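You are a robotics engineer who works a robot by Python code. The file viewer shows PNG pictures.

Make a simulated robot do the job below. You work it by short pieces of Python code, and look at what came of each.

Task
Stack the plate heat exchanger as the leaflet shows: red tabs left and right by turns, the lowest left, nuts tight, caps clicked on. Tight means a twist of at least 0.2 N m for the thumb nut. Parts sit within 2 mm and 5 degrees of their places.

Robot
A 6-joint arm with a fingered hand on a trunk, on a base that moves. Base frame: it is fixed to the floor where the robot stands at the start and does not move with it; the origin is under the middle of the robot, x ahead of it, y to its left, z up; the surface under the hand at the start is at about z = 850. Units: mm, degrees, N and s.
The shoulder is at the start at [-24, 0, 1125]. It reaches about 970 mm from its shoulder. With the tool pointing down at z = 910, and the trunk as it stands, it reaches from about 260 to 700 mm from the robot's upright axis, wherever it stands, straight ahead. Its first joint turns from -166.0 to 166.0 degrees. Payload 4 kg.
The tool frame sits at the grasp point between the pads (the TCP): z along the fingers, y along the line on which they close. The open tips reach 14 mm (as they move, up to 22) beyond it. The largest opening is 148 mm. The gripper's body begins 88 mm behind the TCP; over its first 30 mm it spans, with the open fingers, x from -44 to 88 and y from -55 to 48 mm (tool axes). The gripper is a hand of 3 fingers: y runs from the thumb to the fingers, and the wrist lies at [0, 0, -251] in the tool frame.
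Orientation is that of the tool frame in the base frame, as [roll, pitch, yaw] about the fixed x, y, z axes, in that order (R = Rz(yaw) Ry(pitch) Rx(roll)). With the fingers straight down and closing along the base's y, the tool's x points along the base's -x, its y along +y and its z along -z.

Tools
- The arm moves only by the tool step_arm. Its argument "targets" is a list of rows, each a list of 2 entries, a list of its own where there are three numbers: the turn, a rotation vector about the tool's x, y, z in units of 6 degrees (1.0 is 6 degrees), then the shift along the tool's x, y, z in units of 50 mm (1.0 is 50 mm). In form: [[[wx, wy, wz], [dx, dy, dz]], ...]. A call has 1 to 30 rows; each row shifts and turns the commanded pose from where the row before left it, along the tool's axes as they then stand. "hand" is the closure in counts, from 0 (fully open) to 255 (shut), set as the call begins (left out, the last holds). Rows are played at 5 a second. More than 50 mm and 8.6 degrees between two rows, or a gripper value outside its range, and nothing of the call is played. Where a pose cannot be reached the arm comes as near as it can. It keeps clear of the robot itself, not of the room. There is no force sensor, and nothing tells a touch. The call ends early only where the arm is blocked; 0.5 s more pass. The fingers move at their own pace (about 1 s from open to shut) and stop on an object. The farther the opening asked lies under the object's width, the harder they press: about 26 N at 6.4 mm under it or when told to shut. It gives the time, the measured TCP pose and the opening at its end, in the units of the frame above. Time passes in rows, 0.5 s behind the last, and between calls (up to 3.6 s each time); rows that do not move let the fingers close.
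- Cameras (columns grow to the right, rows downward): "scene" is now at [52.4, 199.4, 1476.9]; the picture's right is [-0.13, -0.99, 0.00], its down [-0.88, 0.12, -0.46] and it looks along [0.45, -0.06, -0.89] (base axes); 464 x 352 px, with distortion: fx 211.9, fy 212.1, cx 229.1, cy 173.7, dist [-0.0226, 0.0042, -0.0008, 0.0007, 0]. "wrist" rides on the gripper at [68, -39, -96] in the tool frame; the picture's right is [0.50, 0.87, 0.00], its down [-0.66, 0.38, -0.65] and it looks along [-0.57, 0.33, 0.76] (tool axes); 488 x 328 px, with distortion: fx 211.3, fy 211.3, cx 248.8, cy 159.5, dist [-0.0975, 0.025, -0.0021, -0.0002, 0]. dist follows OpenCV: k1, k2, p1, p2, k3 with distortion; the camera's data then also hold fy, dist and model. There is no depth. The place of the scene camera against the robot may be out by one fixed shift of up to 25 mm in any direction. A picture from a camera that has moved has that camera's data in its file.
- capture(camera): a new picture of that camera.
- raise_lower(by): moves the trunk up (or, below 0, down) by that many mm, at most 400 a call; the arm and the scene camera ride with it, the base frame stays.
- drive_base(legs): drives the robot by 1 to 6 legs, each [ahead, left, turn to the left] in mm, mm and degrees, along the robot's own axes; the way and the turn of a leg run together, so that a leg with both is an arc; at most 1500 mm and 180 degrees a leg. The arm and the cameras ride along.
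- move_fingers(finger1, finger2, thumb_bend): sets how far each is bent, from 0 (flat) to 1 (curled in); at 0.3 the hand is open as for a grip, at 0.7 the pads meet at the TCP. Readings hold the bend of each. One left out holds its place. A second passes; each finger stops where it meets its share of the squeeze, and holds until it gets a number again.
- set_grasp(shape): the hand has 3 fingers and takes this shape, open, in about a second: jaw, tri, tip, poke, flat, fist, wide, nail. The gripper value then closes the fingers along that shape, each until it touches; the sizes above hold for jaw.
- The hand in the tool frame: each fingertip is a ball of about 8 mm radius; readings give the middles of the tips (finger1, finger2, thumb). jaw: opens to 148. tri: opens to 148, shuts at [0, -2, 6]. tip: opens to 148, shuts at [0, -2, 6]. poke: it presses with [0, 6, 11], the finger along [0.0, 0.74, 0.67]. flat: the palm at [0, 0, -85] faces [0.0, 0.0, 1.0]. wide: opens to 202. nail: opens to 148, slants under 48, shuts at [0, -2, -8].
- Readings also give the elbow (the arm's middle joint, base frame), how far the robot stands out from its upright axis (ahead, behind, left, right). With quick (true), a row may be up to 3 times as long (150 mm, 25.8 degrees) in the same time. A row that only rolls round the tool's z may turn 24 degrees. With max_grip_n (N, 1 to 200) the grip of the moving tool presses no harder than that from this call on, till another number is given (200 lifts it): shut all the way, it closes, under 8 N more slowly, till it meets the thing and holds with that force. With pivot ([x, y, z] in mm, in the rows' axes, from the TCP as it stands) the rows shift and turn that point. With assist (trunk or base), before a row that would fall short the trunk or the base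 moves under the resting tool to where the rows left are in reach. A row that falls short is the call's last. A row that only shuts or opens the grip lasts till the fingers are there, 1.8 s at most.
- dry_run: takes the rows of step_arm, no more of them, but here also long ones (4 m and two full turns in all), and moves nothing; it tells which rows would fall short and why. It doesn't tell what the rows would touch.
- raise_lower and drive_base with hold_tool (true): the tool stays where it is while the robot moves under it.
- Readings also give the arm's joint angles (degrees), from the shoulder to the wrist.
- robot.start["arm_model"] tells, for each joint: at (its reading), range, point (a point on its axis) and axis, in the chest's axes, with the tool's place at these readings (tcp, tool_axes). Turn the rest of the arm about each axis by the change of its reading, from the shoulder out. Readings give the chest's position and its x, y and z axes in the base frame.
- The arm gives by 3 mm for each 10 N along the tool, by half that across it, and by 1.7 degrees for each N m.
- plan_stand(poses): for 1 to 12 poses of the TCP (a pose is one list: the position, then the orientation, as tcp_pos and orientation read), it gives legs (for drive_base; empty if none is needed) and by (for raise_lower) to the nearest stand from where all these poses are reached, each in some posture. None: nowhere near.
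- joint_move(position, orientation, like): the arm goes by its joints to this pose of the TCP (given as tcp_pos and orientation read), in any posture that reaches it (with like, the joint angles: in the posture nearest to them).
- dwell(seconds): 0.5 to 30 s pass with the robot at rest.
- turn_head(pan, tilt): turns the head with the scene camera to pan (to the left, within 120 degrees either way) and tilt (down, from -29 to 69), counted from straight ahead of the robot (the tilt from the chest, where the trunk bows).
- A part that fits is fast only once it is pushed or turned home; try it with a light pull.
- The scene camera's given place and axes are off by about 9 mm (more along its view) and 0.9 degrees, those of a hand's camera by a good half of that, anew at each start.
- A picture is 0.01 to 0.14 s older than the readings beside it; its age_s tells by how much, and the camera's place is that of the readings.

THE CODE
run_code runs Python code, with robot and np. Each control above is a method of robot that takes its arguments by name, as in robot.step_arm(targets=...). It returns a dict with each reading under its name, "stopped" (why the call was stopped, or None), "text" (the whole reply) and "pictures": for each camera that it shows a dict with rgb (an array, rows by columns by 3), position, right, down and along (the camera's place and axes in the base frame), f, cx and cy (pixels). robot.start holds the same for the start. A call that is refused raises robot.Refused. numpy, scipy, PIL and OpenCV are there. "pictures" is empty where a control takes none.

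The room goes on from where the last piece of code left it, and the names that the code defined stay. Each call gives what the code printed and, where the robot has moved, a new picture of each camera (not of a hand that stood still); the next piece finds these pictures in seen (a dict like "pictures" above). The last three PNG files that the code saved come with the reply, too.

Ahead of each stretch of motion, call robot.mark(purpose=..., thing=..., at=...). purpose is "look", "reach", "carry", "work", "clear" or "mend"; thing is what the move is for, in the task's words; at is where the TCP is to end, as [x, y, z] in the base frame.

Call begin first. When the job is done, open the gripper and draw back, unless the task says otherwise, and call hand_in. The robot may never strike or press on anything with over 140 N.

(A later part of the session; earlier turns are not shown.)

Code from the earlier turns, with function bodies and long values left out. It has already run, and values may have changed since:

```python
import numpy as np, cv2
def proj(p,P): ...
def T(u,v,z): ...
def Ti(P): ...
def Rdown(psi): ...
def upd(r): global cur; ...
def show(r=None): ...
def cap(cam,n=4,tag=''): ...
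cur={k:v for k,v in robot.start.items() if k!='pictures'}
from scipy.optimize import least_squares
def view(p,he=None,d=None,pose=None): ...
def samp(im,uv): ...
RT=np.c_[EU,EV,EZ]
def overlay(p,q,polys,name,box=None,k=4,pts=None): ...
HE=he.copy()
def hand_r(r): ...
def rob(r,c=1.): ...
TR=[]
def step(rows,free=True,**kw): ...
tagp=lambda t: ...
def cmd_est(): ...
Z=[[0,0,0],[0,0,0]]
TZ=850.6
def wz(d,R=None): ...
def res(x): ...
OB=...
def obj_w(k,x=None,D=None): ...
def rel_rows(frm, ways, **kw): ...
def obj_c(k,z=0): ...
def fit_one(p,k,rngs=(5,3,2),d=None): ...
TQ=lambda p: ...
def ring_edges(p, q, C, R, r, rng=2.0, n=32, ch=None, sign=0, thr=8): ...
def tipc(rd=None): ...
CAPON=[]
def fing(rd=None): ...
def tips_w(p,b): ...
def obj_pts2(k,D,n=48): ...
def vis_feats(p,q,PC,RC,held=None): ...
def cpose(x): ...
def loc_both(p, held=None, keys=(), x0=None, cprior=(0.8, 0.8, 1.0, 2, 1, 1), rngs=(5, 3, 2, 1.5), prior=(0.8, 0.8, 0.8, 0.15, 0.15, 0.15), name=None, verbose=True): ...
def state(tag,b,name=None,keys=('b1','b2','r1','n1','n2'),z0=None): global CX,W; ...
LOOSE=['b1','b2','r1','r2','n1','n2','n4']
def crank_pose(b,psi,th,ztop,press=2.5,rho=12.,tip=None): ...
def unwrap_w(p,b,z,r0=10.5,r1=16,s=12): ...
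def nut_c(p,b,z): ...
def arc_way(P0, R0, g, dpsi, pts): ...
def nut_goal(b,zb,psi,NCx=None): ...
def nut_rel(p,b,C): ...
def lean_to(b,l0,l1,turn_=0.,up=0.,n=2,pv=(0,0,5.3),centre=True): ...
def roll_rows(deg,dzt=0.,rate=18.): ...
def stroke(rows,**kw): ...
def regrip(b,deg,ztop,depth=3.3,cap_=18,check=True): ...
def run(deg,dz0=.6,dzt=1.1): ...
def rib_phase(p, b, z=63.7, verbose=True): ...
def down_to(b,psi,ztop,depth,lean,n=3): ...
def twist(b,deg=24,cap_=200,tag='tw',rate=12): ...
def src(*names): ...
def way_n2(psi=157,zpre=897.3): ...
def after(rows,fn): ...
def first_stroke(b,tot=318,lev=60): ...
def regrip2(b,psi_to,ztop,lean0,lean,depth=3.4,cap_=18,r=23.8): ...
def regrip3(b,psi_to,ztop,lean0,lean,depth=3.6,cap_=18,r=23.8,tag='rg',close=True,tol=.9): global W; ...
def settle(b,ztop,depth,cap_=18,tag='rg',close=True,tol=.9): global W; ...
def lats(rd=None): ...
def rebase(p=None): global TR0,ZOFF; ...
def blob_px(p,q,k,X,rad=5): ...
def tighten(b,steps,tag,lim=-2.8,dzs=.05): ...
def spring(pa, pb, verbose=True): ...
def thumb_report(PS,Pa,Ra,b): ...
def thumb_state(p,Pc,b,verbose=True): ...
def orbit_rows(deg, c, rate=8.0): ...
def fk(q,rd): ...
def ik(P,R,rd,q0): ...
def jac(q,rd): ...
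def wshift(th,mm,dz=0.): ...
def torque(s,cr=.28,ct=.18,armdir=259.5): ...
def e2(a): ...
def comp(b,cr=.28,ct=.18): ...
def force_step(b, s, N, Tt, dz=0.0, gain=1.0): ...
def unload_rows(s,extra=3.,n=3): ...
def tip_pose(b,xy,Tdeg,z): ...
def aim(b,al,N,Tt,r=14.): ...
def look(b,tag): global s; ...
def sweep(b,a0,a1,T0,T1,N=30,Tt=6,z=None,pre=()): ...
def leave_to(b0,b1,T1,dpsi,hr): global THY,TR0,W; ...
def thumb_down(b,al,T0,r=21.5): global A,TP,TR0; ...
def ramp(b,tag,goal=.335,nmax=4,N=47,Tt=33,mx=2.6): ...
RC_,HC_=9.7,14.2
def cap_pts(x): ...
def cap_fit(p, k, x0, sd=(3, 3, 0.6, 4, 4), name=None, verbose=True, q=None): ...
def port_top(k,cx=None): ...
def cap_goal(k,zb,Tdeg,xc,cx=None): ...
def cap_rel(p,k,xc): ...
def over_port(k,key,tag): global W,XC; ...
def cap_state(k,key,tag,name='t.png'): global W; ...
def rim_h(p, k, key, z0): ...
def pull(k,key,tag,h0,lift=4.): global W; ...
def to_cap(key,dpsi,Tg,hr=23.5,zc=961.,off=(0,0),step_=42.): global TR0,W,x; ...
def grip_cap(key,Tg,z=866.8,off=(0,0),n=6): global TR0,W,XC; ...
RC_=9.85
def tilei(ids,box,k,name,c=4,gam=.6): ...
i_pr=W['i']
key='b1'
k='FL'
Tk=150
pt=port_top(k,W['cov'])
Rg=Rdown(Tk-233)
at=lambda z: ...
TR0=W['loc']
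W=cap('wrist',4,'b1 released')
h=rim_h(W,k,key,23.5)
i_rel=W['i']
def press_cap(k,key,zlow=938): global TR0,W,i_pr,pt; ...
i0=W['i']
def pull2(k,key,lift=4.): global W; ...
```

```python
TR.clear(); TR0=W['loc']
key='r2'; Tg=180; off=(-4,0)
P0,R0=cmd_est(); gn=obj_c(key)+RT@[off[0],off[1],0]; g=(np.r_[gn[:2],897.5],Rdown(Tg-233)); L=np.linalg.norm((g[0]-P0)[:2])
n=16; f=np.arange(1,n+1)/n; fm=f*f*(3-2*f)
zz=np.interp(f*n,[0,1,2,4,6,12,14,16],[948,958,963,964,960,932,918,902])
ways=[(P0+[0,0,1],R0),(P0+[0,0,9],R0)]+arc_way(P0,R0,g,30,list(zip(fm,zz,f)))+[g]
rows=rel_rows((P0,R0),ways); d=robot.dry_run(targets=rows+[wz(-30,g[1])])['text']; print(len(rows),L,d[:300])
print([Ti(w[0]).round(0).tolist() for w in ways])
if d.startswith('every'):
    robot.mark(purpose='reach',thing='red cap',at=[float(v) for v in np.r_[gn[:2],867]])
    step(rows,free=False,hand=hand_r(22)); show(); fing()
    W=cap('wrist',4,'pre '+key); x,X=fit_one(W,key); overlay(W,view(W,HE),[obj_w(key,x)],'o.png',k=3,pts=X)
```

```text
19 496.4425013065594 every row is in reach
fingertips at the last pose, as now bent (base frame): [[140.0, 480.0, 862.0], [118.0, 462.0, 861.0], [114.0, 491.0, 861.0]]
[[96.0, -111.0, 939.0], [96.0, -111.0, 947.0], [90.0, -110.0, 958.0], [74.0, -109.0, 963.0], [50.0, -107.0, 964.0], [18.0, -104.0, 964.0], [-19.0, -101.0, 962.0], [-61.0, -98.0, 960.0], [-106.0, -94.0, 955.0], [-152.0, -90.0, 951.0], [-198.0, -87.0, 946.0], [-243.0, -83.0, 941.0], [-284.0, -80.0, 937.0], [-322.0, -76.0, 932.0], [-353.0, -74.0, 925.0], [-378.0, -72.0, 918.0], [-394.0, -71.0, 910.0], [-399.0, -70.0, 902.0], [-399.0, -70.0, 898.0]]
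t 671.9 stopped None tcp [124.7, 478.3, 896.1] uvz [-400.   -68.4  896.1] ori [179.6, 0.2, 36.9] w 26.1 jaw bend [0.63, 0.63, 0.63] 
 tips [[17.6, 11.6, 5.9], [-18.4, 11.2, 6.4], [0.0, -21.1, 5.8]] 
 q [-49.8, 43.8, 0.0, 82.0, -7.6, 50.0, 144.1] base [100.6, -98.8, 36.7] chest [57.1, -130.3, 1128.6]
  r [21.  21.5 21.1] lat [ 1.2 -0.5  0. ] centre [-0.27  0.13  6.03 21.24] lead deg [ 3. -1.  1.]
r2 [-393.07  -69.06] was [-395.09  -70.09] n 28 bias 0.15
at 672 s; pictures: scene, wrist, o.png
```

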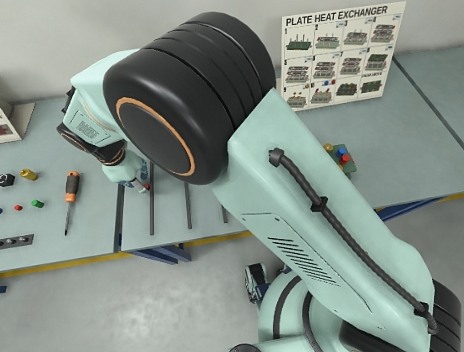

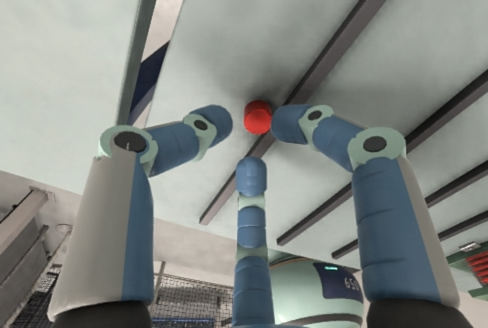

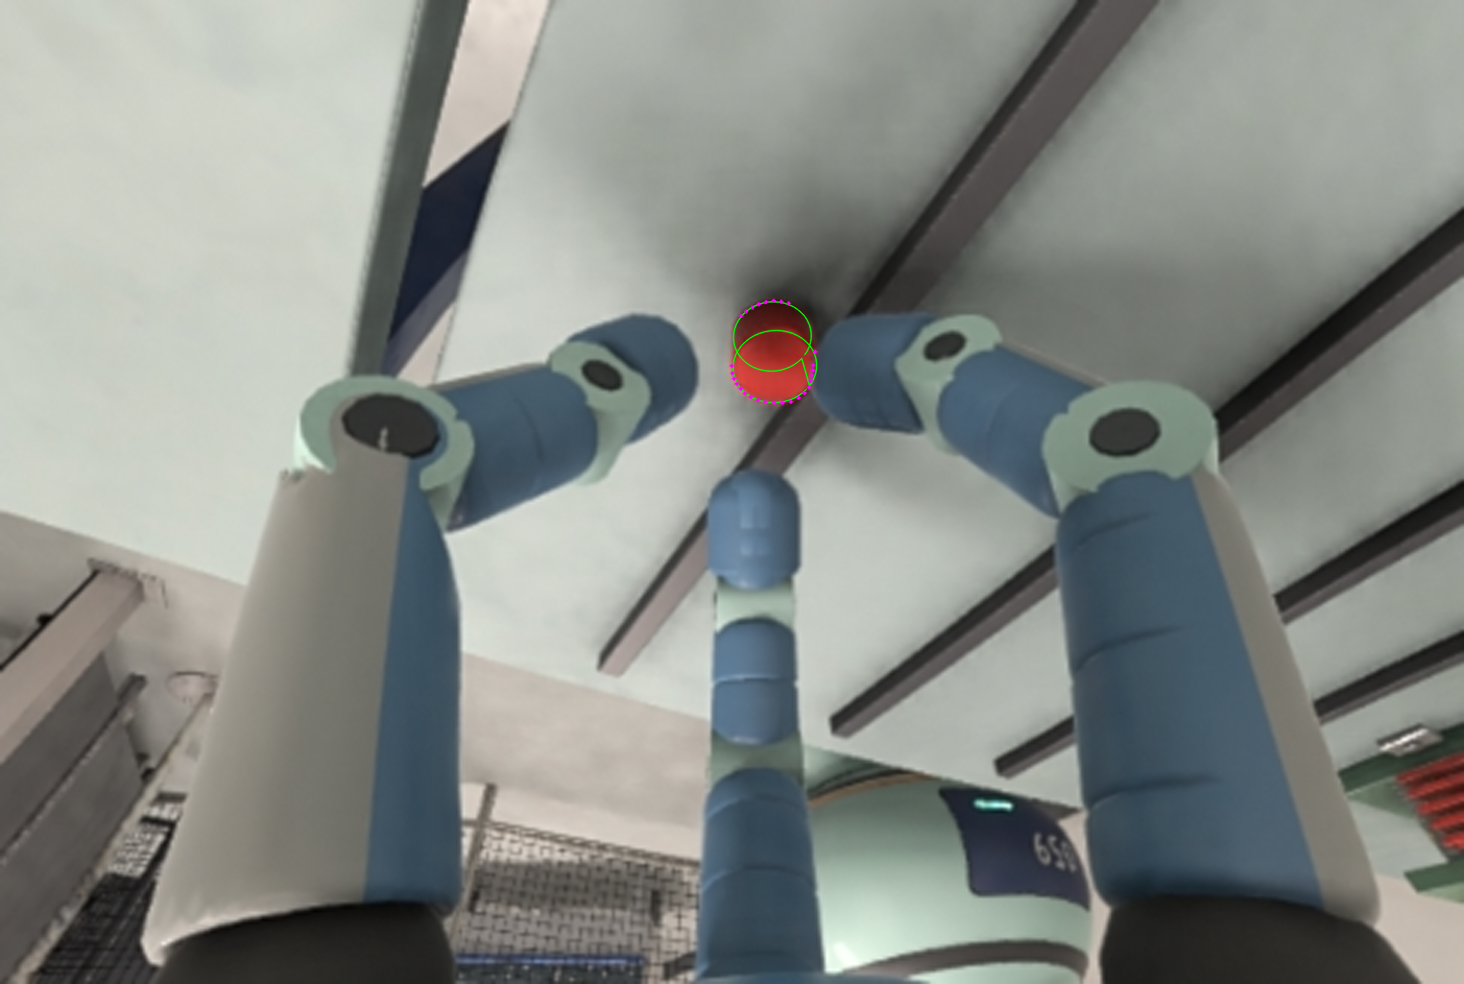

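```python
q=view(W,HE); im=W['rgbf'].mean(-1)
def prof(v,z,us):
    return samp(im,proj(q,np.array([T(u,v,z) for u in us])).astype(np.float32)).ravel()
us=np.arange(-392,-358,.25)
for v in (10,-10,-30,-45):
    p0=prof(v,TZ,us); g0=np.gradient(p0); p1=prof(v,TZ+8.4,us); g1=np.gradient(p1)
    print(v,'near foot edge u',us[g0.argmin()],'far top edge u',us[g1.argmax()])
for v in (-115,-200,-230):
    p0=prof(v,TZ,us); g0=np.gradient(p0); p1=prof(v,TZ+8.4,us); g1=np.gradient(p1)
    print(v,'near foot edge u',us[g0.argmin()],'far top edge u',us[g1.argmax()])
print(x,Ti(W['tcp'][0]))
```

```text
10 near foot edge u -381.25 far top edge u -381.5
-10 near foot edge u -381.0 far top edge u -381.25
-30 near foot edge u -381.0 far top edge u -381.0
-45 near foot edge u -380.75 far top edge u -366.5
-115 near foot edge u -380.5 far top edge u -376.75
-200 near foot edge u -379.0 far top edge u -379.0
-230 near foot edge u -376.5 far top edge u -374.0
[-393.07007632  -69.05898466] [-399.14742966  -68.7705501   897.02166325]
at 672 s; pictures: none, as the robot has not moved
```

```python
OB[key]=list(x); gn=obj_c(key)+RT@[-7.2,0,0]; Pm,Rm=W['tcp']; Rg=Rdown(Tg-233); TR.clear(); TR0=(Pm,Rm)
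step(rel_rows((Pm,Rm),[(np.r_[gn[:2],zz],Rg) for zz in (884,873,867)])); show(); fing()
W=cap('wrist',4,'at r2'); view(W); zt=W['tcp'][0][2]-TZ-HC_-.8; print('tcp',Ti(W['tcp'][0]))
xc=cap_fit(W,key,np.r_[0,7.2,zt,0,0],sd=(3,3,.5,.5,.5),name='t.png')
t=np.array(cur['fingertips']); print('tips from cap axis',(t[:,:2]-xc[:2]).round(1),np.hypot(*(t[:,:2]-xc[:2]).T).round(1),'below top',(t[:,2]-xc[2]).round(1))
```

```text
t 672.9 stopped None tcp [123.5, 478.9, 867.5] uvz [-401.2  -68.9  867.5] ori [-179.9, -0.1, 37.1] w 26.1 jaw bend [0.63, 0.63, 0.63] 
 tips [[17.6, 11.6, 5.9], [-18.4, 11.2, 6.4], [0.0, -21.1, 5.8]] 
 q [-49.6, 46.4, 0.0, 82.5, -8.0, 46.3, 144.3] base [100.6, -98.8, 36.7] chest [57.1, -130.2, 1128.6]
  r [21.  21.5 21.1] lat [ 1.2 -0.5  0. ] centre [-0.27  0.13  6.03 21.24] lead deg [ 3. -1.  1.]
tcp [-401.76173673  -68.94947004  867.35589485]
at r2 cap top in tool [ 0.47  7.32  1.92 -0.19 -0.03] bottom [ 0.46  7.37 16.12] 38 11 11
tips from cap axis [[ 17.1   4.3]
 [-18.9   3.9]
 [ -0.5 -28.4]] [17.7 19.3 28.4] below top [4.  4.5 3.9]
at 673 s; pictures: scene, wrist, t.png
```

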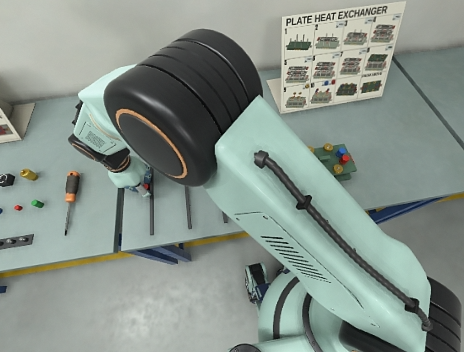

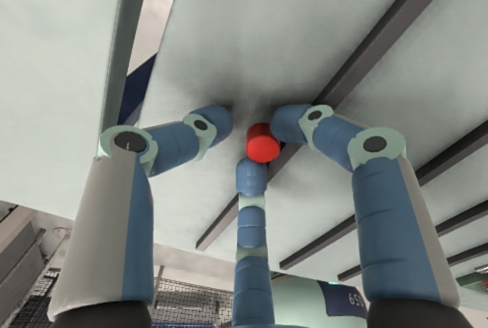

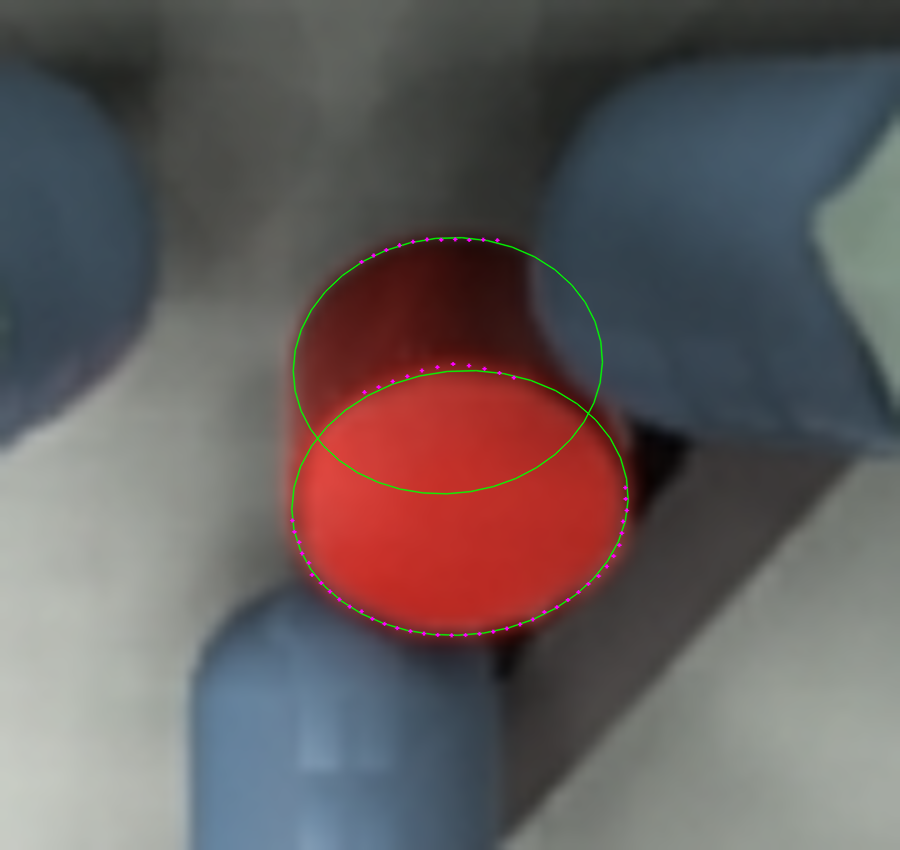

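```python
step([Z,Z,Z],free=False,hand=255,max_grip_n=4); show(); fing()
W=cap('wrist',4,'grip r2'); view(W); zt=W['tcp'][0][2]-TZ-HC_-.8; print('tcp',Ti(W['tcp'][0]))
XC=cap_fit(W,key,np.r_[0,4.5,xc[2],0,0],sd=(3,3,.3,4,4),name='t.png')
t=np.array(cur['fingertips']); print('tips from cap axis',(t[:,:2]-XC[:2]).round(1),np.hypot(*(t[:,:2]-XC[:2]).T).round(1),'below top',(t[:,2]-XC[2]).round(1))
```

```text
t 674.5 stopped None tcp [123.6, 478.8, 867.8] uvz [-401.   -68.9  867.8] ori [-179.9, -0.1, 37.1] w 10.3 jaw bend [0.65, 0.65, 0.71] 
 tips [[16.3, 7.9, 6.3], [-15.6, 8.1, 5.7], [0.2, -6.2, 5.1]] 
 q [-49.6, 46.3, 0.0, 82.5, -8.0, 46.3, 144.3] base [100.6, -98.8, 36.7] chest [57.1, -130.3, 1128.6]
  r [18.1 17.6  6.2] lat [-1.3  0.8  0.2] centre [ 0.36  9.86  5.7  16.06] lead deg [-37.  36.  -1.]
tcp [-401.62993119  -68.92004793  867.64562462]
grip r2 cap top in tool [-0.12  9.7   1.59  0.74  0.71] bottom [ 0.05  9.51 15.79] 28 1 6
tips from cap axis [[ 16.4  -1.8]
 [-15.5  -1.6]
 [  0.3 -15.9]] [16.5 15.6 15.9] below top [4.7 4.1 3.5]
at 675 s; pictures: scene, wrist, t.png
```

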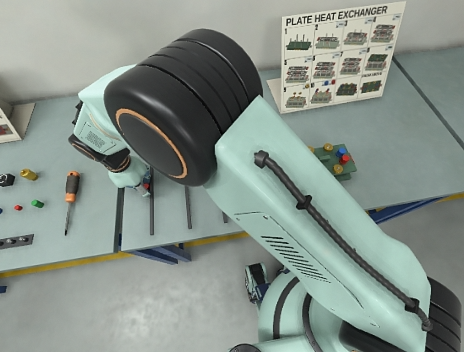

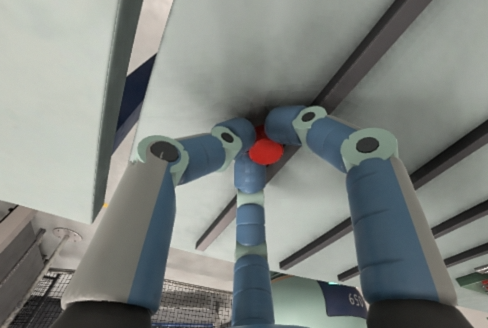

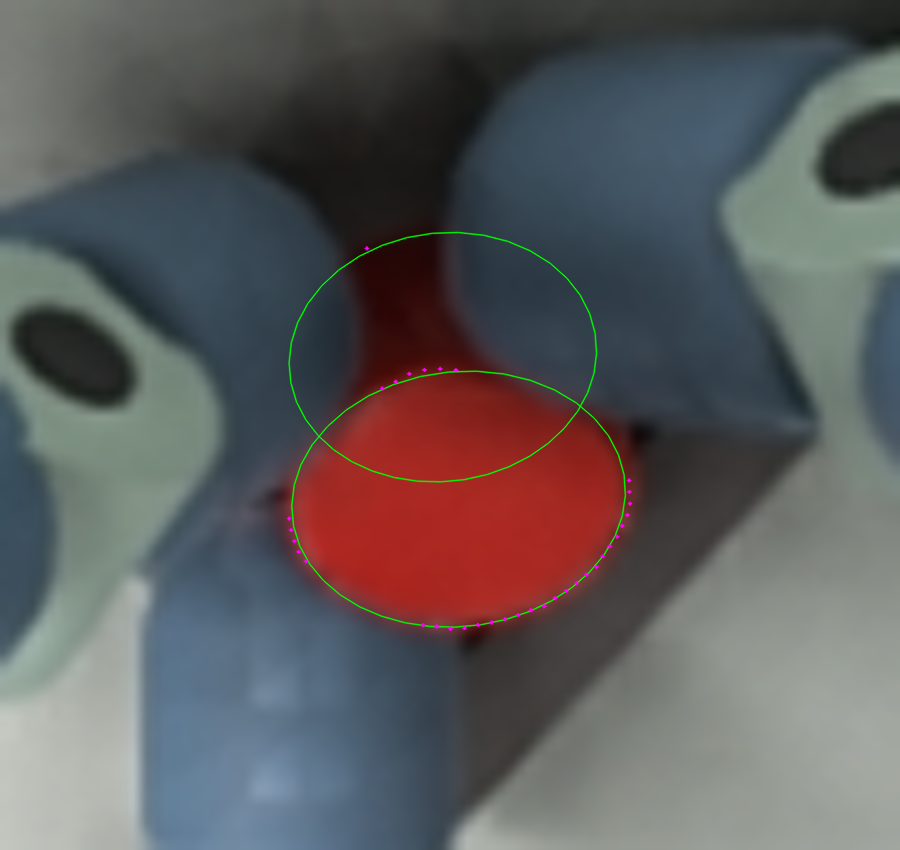

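```python
P0,R0=cmd_est(); g=(P0+RT@[-12,0,0],R0)
robot.mark(purpose='mend',thing='red cap',at=[float(v) for v in g[0]])
upd(robot.move_fingers(thumb_bend=0.63)); fing()
step(rel_rows((P0,R0),[(P0+RT@[-5,0,.3],R0),(g[0]+[0,0,.5],R0)]),free=False); show(); fing()
W=cap('wrist',4,'drag r2'); view(W); print('tcp',Ti(W['tcp'][0]))
XC=cap_fit(W,key,np.r_[0,10.5,XC[2],0,0],sd=(3,4,.3,4,4),name='t.png')
t=np.array(cur['fingertips']); print('tips from cap axis',(t[:,:2]-XC[:2]).round(1),np.hypot(*(t[:,:2]-XC[:2]).T).round(1),'below top',(t[:,2]-XC[2]).round(1))
```

```text
r [18.1 17.6 11.4] lat [-1.3  0.8  0.3] centre [ 0.33  4.86  5.93 16.26] lead deg [-19.  19.  -0.]
t 676.3 stopped None tcp [116.9, 489.5, 868.1] uvz [-413.6  -67.8  868.1] ori [-179.9, -0.1, 37.1] w 9.7 fingers bend [0.65, 0.65, 0.68] 
 tips [[16.3, 7.9, 6.3], [-15.6, 8.1, 5.7], [0.3, -11.4, 5.8]] 
 q [-50.3, 47.6, 0.0, 79.8, -7.9, 47.9, 144.8] base [100.5, -98.8, 36.7] chest [57.1, -130.3, 1128.6]
  r [18.1 17.6 11.4] lat [-1.3  0.8  0.3] centre [ 0.33  4.86  5.93 16.26] lead deg [-19.  19.  -0.]
tcp [-413.34542424  -68.78745734  868.35063326]
drag r2 cap top in tool [0.33 7.86 1.17 1.15 1.06] bottom [ 0.59  7.57 15.36] 27 7 8
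tips from cap axis [[ 16.    0. ]
 [-15.9   0.2]
 [ -0.  -19.3]] [16.  15.9 19.3] below top [5.1 4.5 4.6]
at 676 s; pictures: scene, wrist, t.png
```

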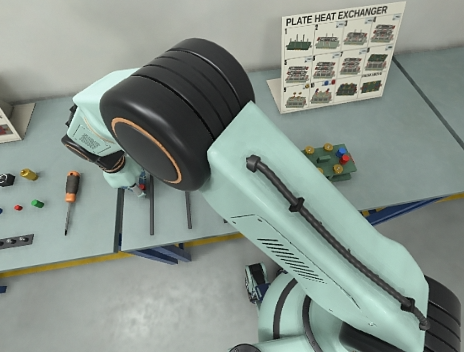

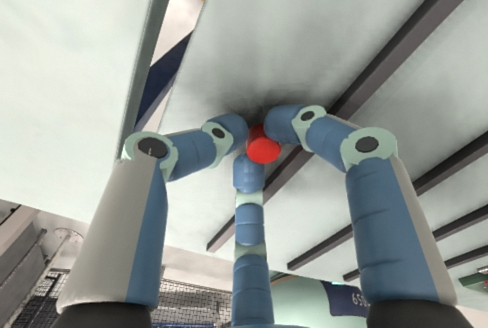

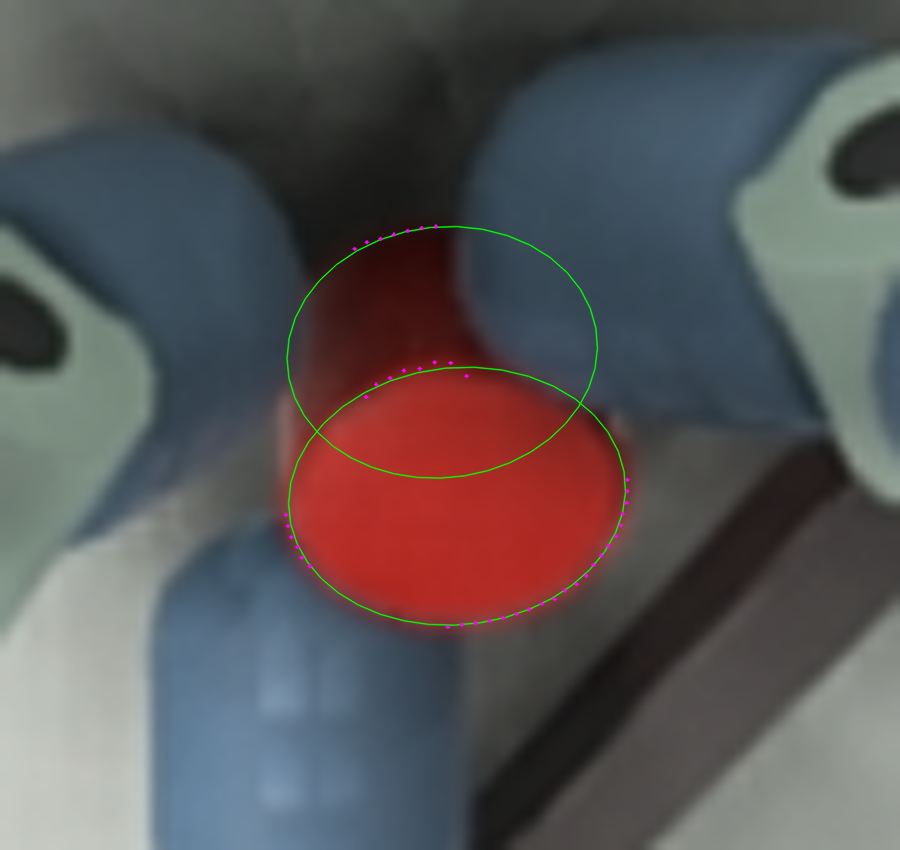

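```python
Pm,Rm=W['tcp']; c=Pm+Rm@XC[:3]; g=(np.r_[c[:2],866.5],Rg); TR.clear(); TR0=(Pm,Rm)
robot.mark(purpose='reach',thing='red cap',at=[float(v) for v in g[0]])
step([Z,Z]+rel_rows((Pm,Rm),[((Pm+g[0])/2,Rg),g]),free=False,hand=hand_r(22.5),max_grip_n=200); show(); fing()
W=cap('wrist',4,'at r2 b'); view(W); zt=W['tcp'][0][2]-TZ-HC_-.8; print('tcp',Ti(W['tcp'][0]))
xc=cap_fit(W,key,np.r_[0,0,zt,0,0],sd=(3,3,.5,.5,.5),name='t.png')
if np.hypot(*xc[:2])<2:
    step([Z,Z],free=False,hand=255,max_grip_n=5); fing()
    W=cap('wrist',4,'grip r2'); view(W)
    XC=cap_fit(W,key,np.r_[tipc()[:2],xc[2],0,0],sd=(3,3,.25,4,4),name='t.png'); LOOSE.remove(key)
```

```text
t 678.0 stopped None tcp [121.6, 482.4, 865.1] uvz [-405.1  -68.4  865.1] ori [-179.9, -0.1, 37.1] w 28.2 jaw bend [0.63, 0.63, 0.62] 
 tips [[18.6, 11.1, 6.7], [-18.8, 10.7, 5.7], [0.4, -21.9, 7.1]] 
 q [-49.8, 47.1, 0.0, 81.4, -8.0, 46.7, 144.4] base [100.6, -98.8, 36.7] chest [57.1, -130.3, 1128.6]
  r [21.7 21.6 21.9] lat [0.3 0.1 0.4] centre [ 0.02 -0.17  6.5  21.73] lead deg [ 1. -0.  1.]
tcp [-405.56569265  -68.71180072  865.34486267]
at r2 b cap top in tool [ 0.23  0.79  0.2  -0.07 -0.07] bottom [ 0.22  0.8  14.4 ] 38 12 12
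  r [15.5 14.9 16. ] lat [ 0.6  0.5 -0.1] centre [ 0.35 -0.51  5.67 15.5 ] lead deg [ 5.  1. -2.]
grip r2 cap top in tool [ 1.05 -1.3  -0.28 -0.49  0.85] bottom [ 1.26 -1.18 13.92] 24 13 12
at 679 s; pictures: scene, wrist, t.png
```

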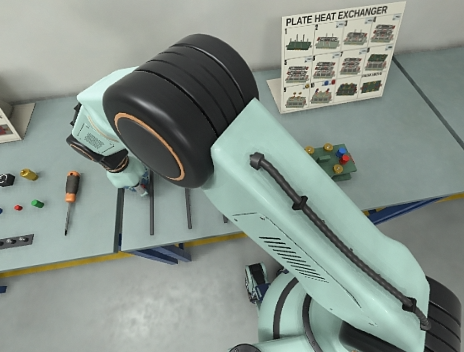

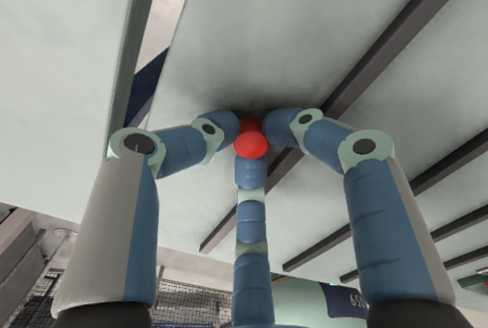

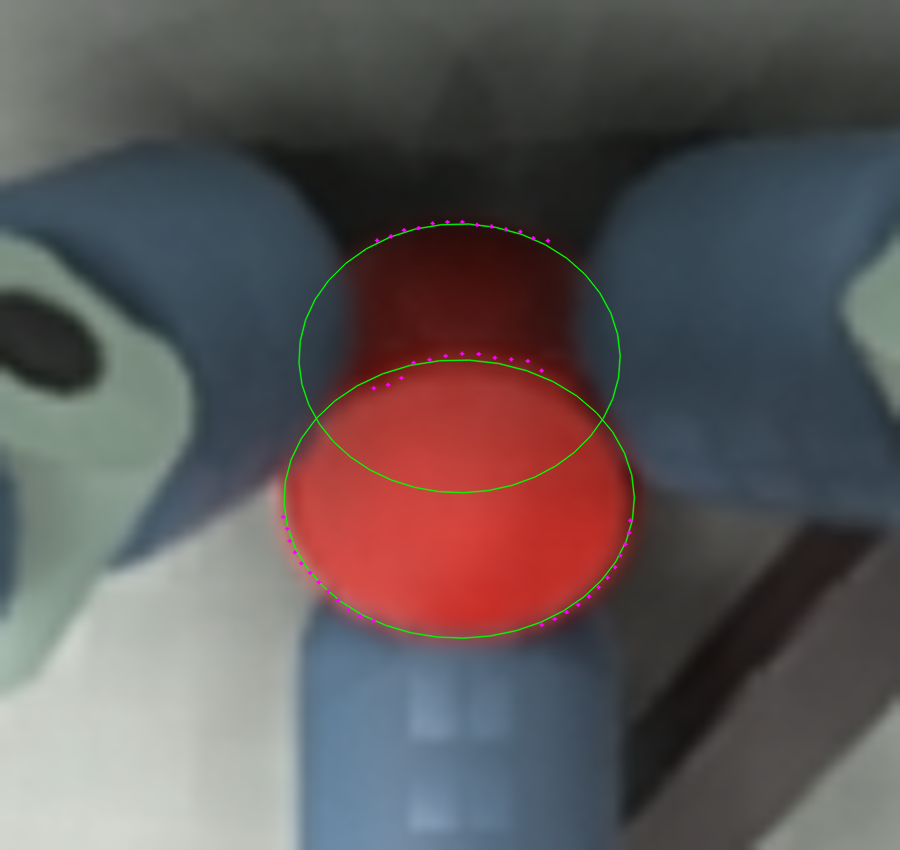

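```python
k='BL'; Tk=210
Pm,Rm=W['tcp']; g=cap_goal(k,3.5,Tk,XC); gz=g[0][2]
n=17; f=np.arange(1,n+1)/n; fm=f*f*(3-2*f)
zz=np.interp(f*n,[0,1,2,4,8,11,13,15,16,17],[880,895,907,925,946,958,962,961,959,956])
pts=[(0,872,0),(0,883,0)]+list(zip(fm,zz,f))+[(1,gz,1)]
ways=arc_way(Pm,Rm,g,Tk-180,pts); rows=rel_rows((Pm,Rm),ways)
print([Ti(w[0]).round(0).tolist() for w in ways]); d=robot.dry_run(targets=rows)['text']; print(d[:200])
if d.startswith('every'):
    TR.clear(); TR0=(Pm,Rm)
    robot.mark(purpose='carry',thing='red cap',at=[float(v) for v in cap_goal(k,-7,Tk,XC)[0]])
    step(rows); show(); fing()
    over_port(k,key,'r2 over BL'); print(XC)
```

```text
[[-406.0, -69.0, 872.0], [-406.0, -69.0, 883.0], [-401.0, -69.0, 895.0], [-386.0, -69.0, 907.0], [-364.0, -70.0, 916.0], [-335.0, -71.0, 925.0], [-301.0, -72.0, 930.0], [-262.0, -73.0, 936.0], [-220.0, -75.0, 941.0], [-177.0, -76.0, 946.0], [-132.0, -78.0, 950.0], [-89.0, -79.0, 954.0], [-47.0, -80.0, 958.0], [-8.0, -82.0, 960.0], [26.0, -83.0, 962.0], [55.0, -84.0, 962.0], [78.0, -85.0, 961.0], [92.0, -85.0, 959.0], [97.0, -85.0, 956.0], [97.0, -85.0, 951.0]]
every row is in reach
fingertips at the last pose, as now bent (base frame): [[423.0, 81.0, 946.0], [411.0, 57.0, 946.0], [395.0, 78.0, 947.0]]
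t 683.6 stopped None tcp [409.6, 70.7, 951.9] uvz [ 97.  -86.1 951.9] ori [-179.9, 0.1, 66.8] w 17.8 jaw bend [0.66, 0.66, 0.65] 
 tips [[12.2, 8.0, 4.8], [-13.2, 7.0, 6.6], [-0.1, -16.0, 4.9]] 
 q [7.7, 10.8, 0.0, 127.9, 1.9, 34.0, 50.3] base [100.6, -98.8, 36.7] chest [57.2, -130.2, 1128.6]
  r [14.6 14.9 16. ] lat [ 0.8  0.5 -0.1] centre [-0.17 -0.81  5.43 15.19] lead deg [ 5. -1.  0.]
r2 over BL cap top in tool [ 1.   -1.31 -0.64 -1.9   1.81] bottom [ 1.45 -0.84 13.54] 23 13 12
r2 over BL d [ 0.89 -1.84 -0.24 -0.02 -0.01 -0.02] cover [ 0.03 -0.45 49.59  0.02 -0.12  0.01] sd [0.33 0.32 0.36 0.37 0.25 0.18] top at bolts {'BR': 49.7, 'FL': 49.5, 'FR': 49.6, 'BL': 49.5} 31 8 []
cap rim from port mouth (u,v,z) [ 3.   -0.89  4.61] tilt [0.7 2.3] top over cover 38.7
[ 1.00140275 -1.30829696 -0.64291189 -1.90311562  1.81275789]
at 684 s; pictures: scene, wrist, t.png, o.png
```

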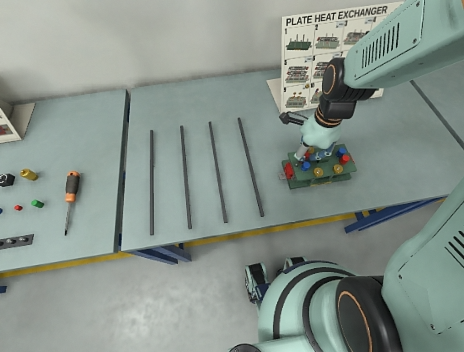

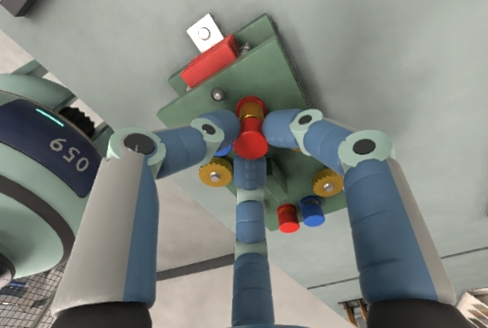

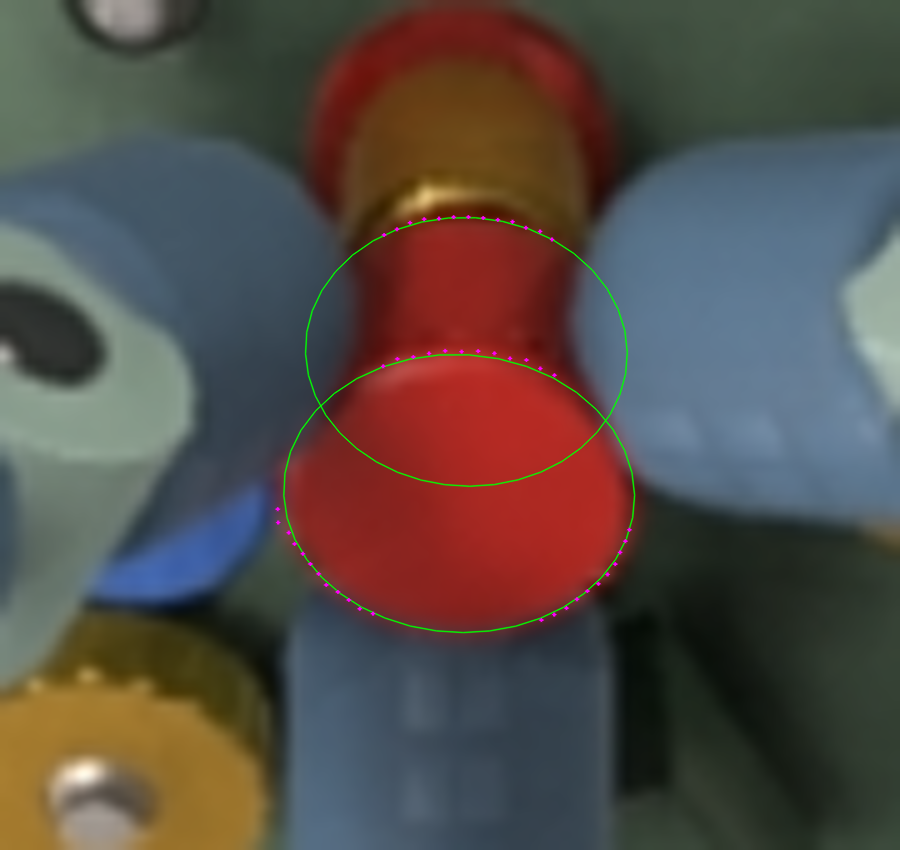

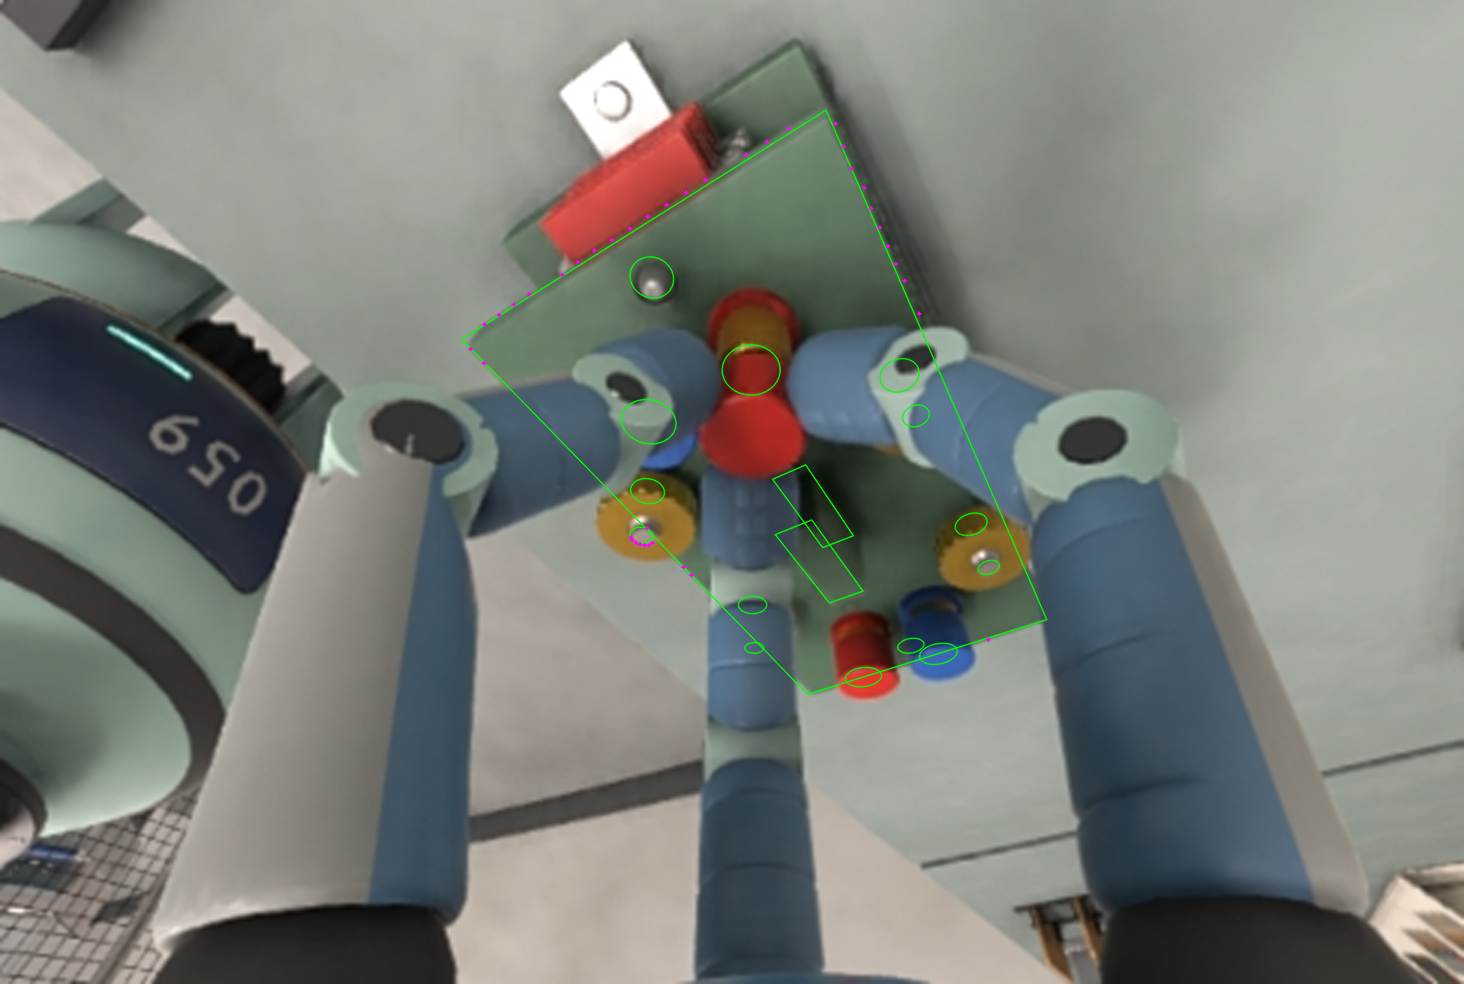

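```python
def collar_fit(p,k,Rc=None,span=55,name=None):
    q=TQ(p); P,R=p['loc']; f=p['rgbf']; red=k in('FR','BL'); ch=(f[...,0]-np.maximum(f[...,1],f[...,2])) if red else (f[...,2]-(f[...,0]+f[...,1])/2)
    Cw=port_top(k,p['cov'])-[0,0,20]; y=np.array([0,0,11. if Rc is None else Rc]); Rr=R.T@RT
    for g_ in (4,2.5,1.5):
        C=R.T@(Cw+RT@[y[0],y[1],0]-P); c=Rr.T@(q['position']-C); az=np.degrees(np.arctan2(c[1],c[0]))
        E,U,N=ring_edges(p,q,C,Rr,y[2],g_,n=90,ch=ch,sign=-1,thr=6); a=np.degrees(np.arctan2(*(E@Rr)[:,1::-1].T)); ok=np.abs((a-az+180)%360-180)<span; E,U,N=E[ok],U[ok],N[ok]
        fr=lambda z:np.r_[rob(((proj(q,R.T@(Cw+RT@[z[0],z[1],0]-P)+E*z[2])-U)*N).sum(1)/.3),(z[2]-(Rc or 11))/(.02 if Rc else 5),z[:2]/(5 if Rc else .25)]
        y=least_squares(fr,y).x
    if name:
        C=R.T@(Cw+RT@[y[0],y[1],0]-P); c=np.round(proj(q,C)).astype(int); a=np.linspace(0,2*np.pi,40); cc=np.c_[np.cos(a),np.sin(a),0*a]@Rr.T
        overlay(p,q,[C+cc*y[2],C+Rr[:,2]*20+cc*8,C+Rr[:,2]*20+cc*6.2],name,box=(c[0]-35,c[1]-30,c[0]+35,c[1]+45),k=11,pts=U)
    return y.round(2),len(U)
for tg,kk in (('b1 over FL','BL'),('b1 released','BL'),('b2 over BR','BR'),('b2 clear BR','BR'),('r1 over FR','FR')):
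    print(tg,kk,collar_fit(tagp(tg),kk))
```

```text
b1 over FL BL (array([-0.22, -0.4 , 10.39]), 28)
b1 released BL (array([-0.14, -0.32, 10.08]), 27)
b2 over BR BR (array([-0.49, -0.36,  9.94]), 28)
b2 clear BR BR (array([-0.21, -0.29, 10.32]), 27)
r1 over FR FR (array([-0.06, -0.07, 10.18]), 27)
at 684 s; pictures: none, as the robot has not moved
```

```python
for tg,kk in (('b1 over FL','BL'),('b1 released','BL'),('b2 over BR','BR'),('b2 clear BR','BR'),('r1 over FR','FR')):
    print(tg,kk,collar_fit(tagp(tg),kk,Rc=10.4,span=75,name='t.png' if tg=='b1 over FL' else None))
yc,_=collar_fit(W,'BL',Rc=10.4,span=75,name='o.png'); print(yc,_, W['loc'][0],W['tcp'][0],W['cov'])
```

```text
b1 over FL BL (array([-0.2 , -0.42, 10.41]), 38)
b1 released BL (array([-0.13, -0.64, 10.41]), 37)
b2 over BR BR (array([-0.01, -0.52, 10.4 ]), 38)
b2 clear BR BR (array([-0.08, -0.24, 10.4 ]), 37)
r1 over FR FR (array([ 0.13,  0.17, 10.4 ]), 37)
[ 1.46 -0.33 10.4 ] 37 [410.75733752  69.15393083 951.81329475] [409.8709691   70.99380415 952.04915347] [ 0.0262989  -0.45449953 49.59377454  0.0210284  -0.1176908   0.0075027 ]
at 684 s; pictures: t.png, o.png
```

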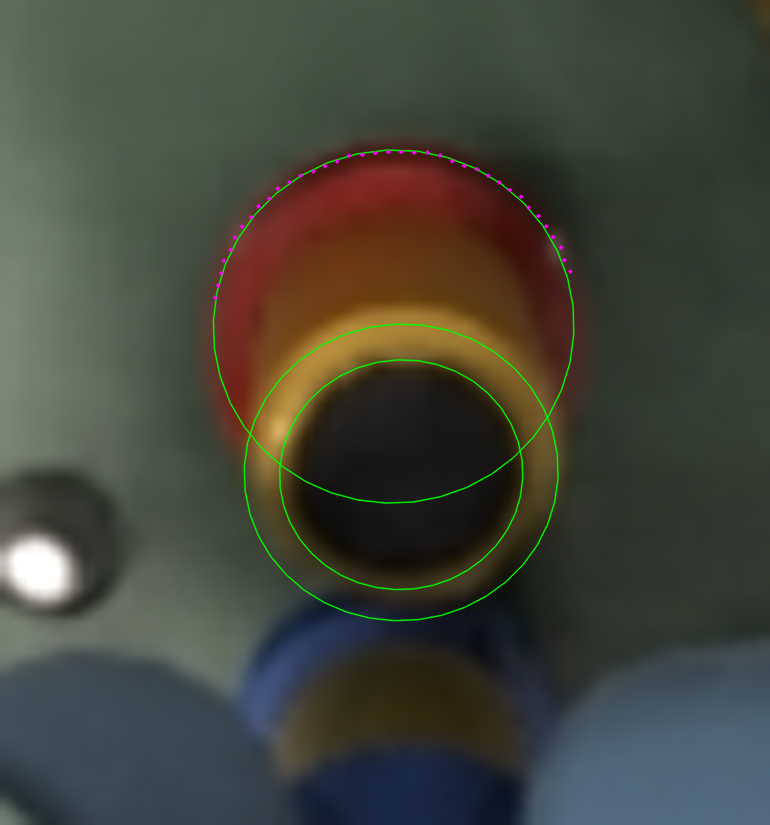

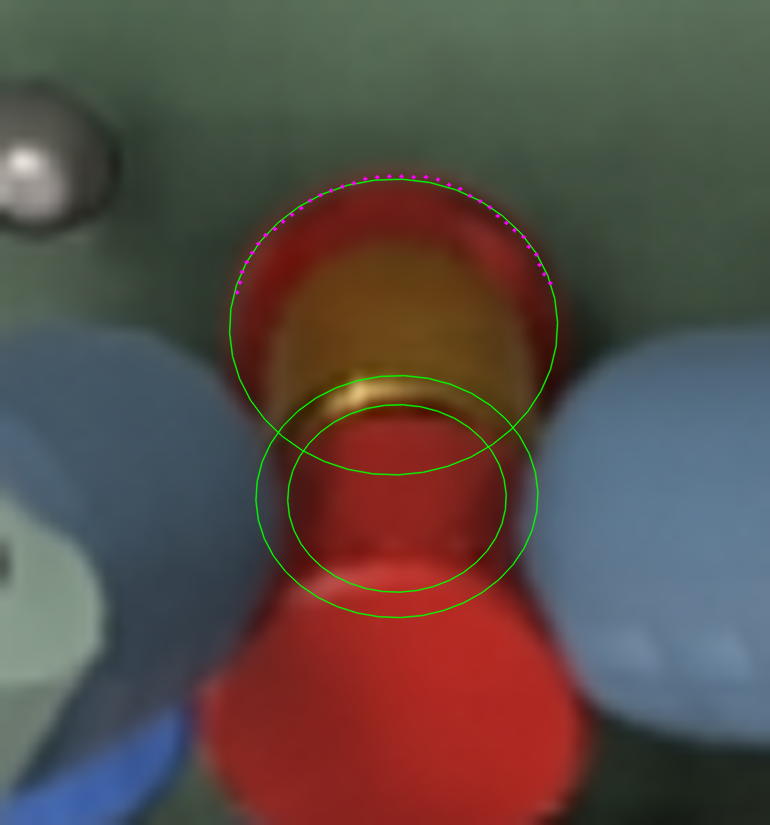

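```python
def loc_collar(p,k):
    y,_=collar_fit(p,k,Rc=10.4,span=75); P,R=p['loc']; d=RT.T@(R@np.array([68,-39,0.])); d=d[:2]/np.linalg.norm(d[:2]); y=y[:2]+.3*d
    p['loc']=(P-RT@[y[0],y[1],0],R); return y
print(loc_collar(W,k)); XC=np.array([.55,-1.05,0,-1.5,1.4]); cap_rel(W,k,XC)
TR.clear(); TR0=W['loc']
step(rel_rows(W['loc'],[cap_goal(k,zb,Tk,XC,W['cov']) for zb in (3,1,-1,-4,-7)]),free=False); show(); fing()
CAPON.append('BL')
h=cap_state(k,key,'r2 on BL'); print(loc_collar(W,k), rim_h(W,k,key,h))
```

```text
[ 1.20098128 -0.17864181]
cap rim from port mouth (u,v,z) [ 2.21 -1.11  3.96] tilt [0.5 1.8] top over cover 38.0
t 685.1 stopped None tcp [408.9, 73.1, 943.2] uvz [ 94.7 -85.2 943.2] ori [179.9, -0.3, 66.9] w 17.6 jaw bend [0.67, 0.68, 0.65] 
 tips [[12.4, 5.6, 4.4], [-10.0, 5.7, 5.3], [0.4, -15.8, 5.0]] 
 q [7.3, 11.9, 0.0, 128.5, 1.9, 31.7, 50.8] base [100.6, -98.8, 36.7] chest [55.4, -129.2, 1129.4]
  r [13.5 11.5 15.8] lat [-1.4  0.1  0.4] centre [ 1.17 -2.16  4.9  13.66] lead deg [ 5. -5. -3.]
r2 on BL cap top over cover 28.90 off axis [-0.29 -0.16] in tool [ 0.61 -0.88  0.16 -1.9  -3.05] | actual-cmd [0.16 0.14 2.03] read z 943.2
[-0.2090743  -0.21873696] 29.198392278996778
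at 685 s; pictures: scene, wrist, t.png
```

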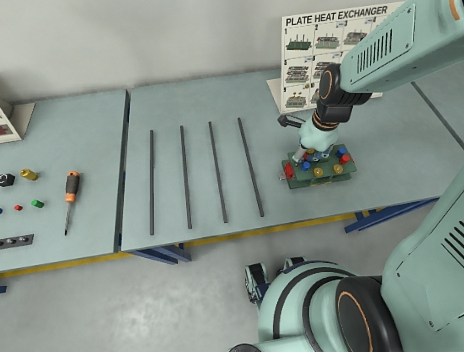

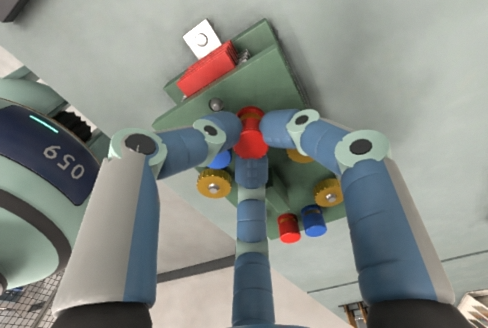

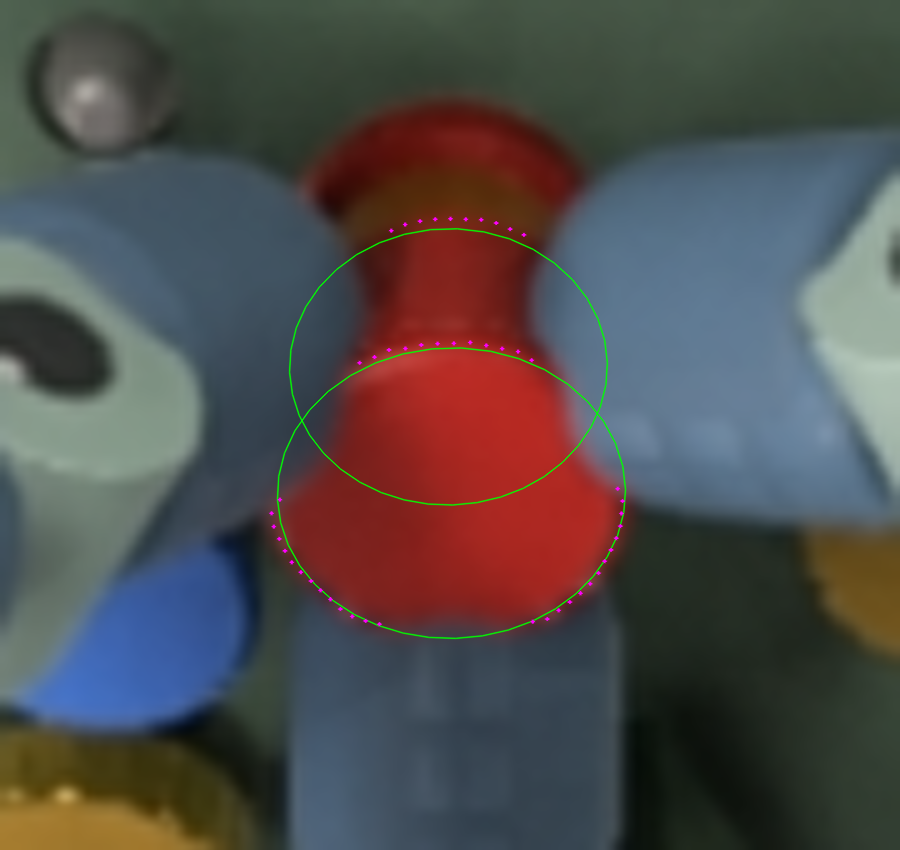

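```python
pt=port_top(k,W['cov']); Rg=Rdown(Tk-233)
TR.clear(); TR0=W['loc']
robot.mark(purpose='clear',thing='red cap',at=[float(v) for v in at(957)[0]])
step([Z]+rel_rows(W['loc'],[at(W['loc'][0][2]+.5),at(950),at(957.5)]),free=False,hand=hand_r(22),max_grip_n=200); show(); fing()
W=cap('wrist',4,'r2 released'); loc_both(W,held=(np.array([0,0,19.]),RC_+.5,HC_),keys=[],cprior=(.3,.3,.3,.3,.3,.2),verbose=False)
print(loc_collar(W,k)); print(W['loc'][0], W['cov']); h=rim_h(W,k,key,23.5); print(h); i_rel=W['i']; tilei([355,i_rel],(226,88,278,168),7.5,'o.png',c=2)
```

```text
t 686.7 stopped None tcp [408.0, 75.3, 954.8] uvz [ 92.4 -84.6 954.8] ori [179.8, 0.4, 67.5] w 26.3 jaw bend [0.63, 0.63, 0.63] 
 tips [[18.7, 10.9, 5.2], [-18.0, 10.4, 5.5], [-0.1, -20.9, 5.7]] 
 q [6.8, 10.5, 0.0, 127.7, 0.8, 34.6, 51.6] base [100.5, -98.8, 36.7] chest [55.6, -129.0, 1129.3]
  r [21.6 20.8 20.9] lat [ 0.1 -0.  -0.1] centre [ 0.49  0.21  5.47 21.12] lead deg [ 0.  1. -2.]
[-0.29030971 -0.13087303]
[408.75954799  73.1888955  955.22749099] [ 0.32862686 -0.59607141 49.55144804 -0.05069888 -0.02766081  0.04452569]
23.739186386555907
at 687 s; pictures: scene, wrist, o.png
```

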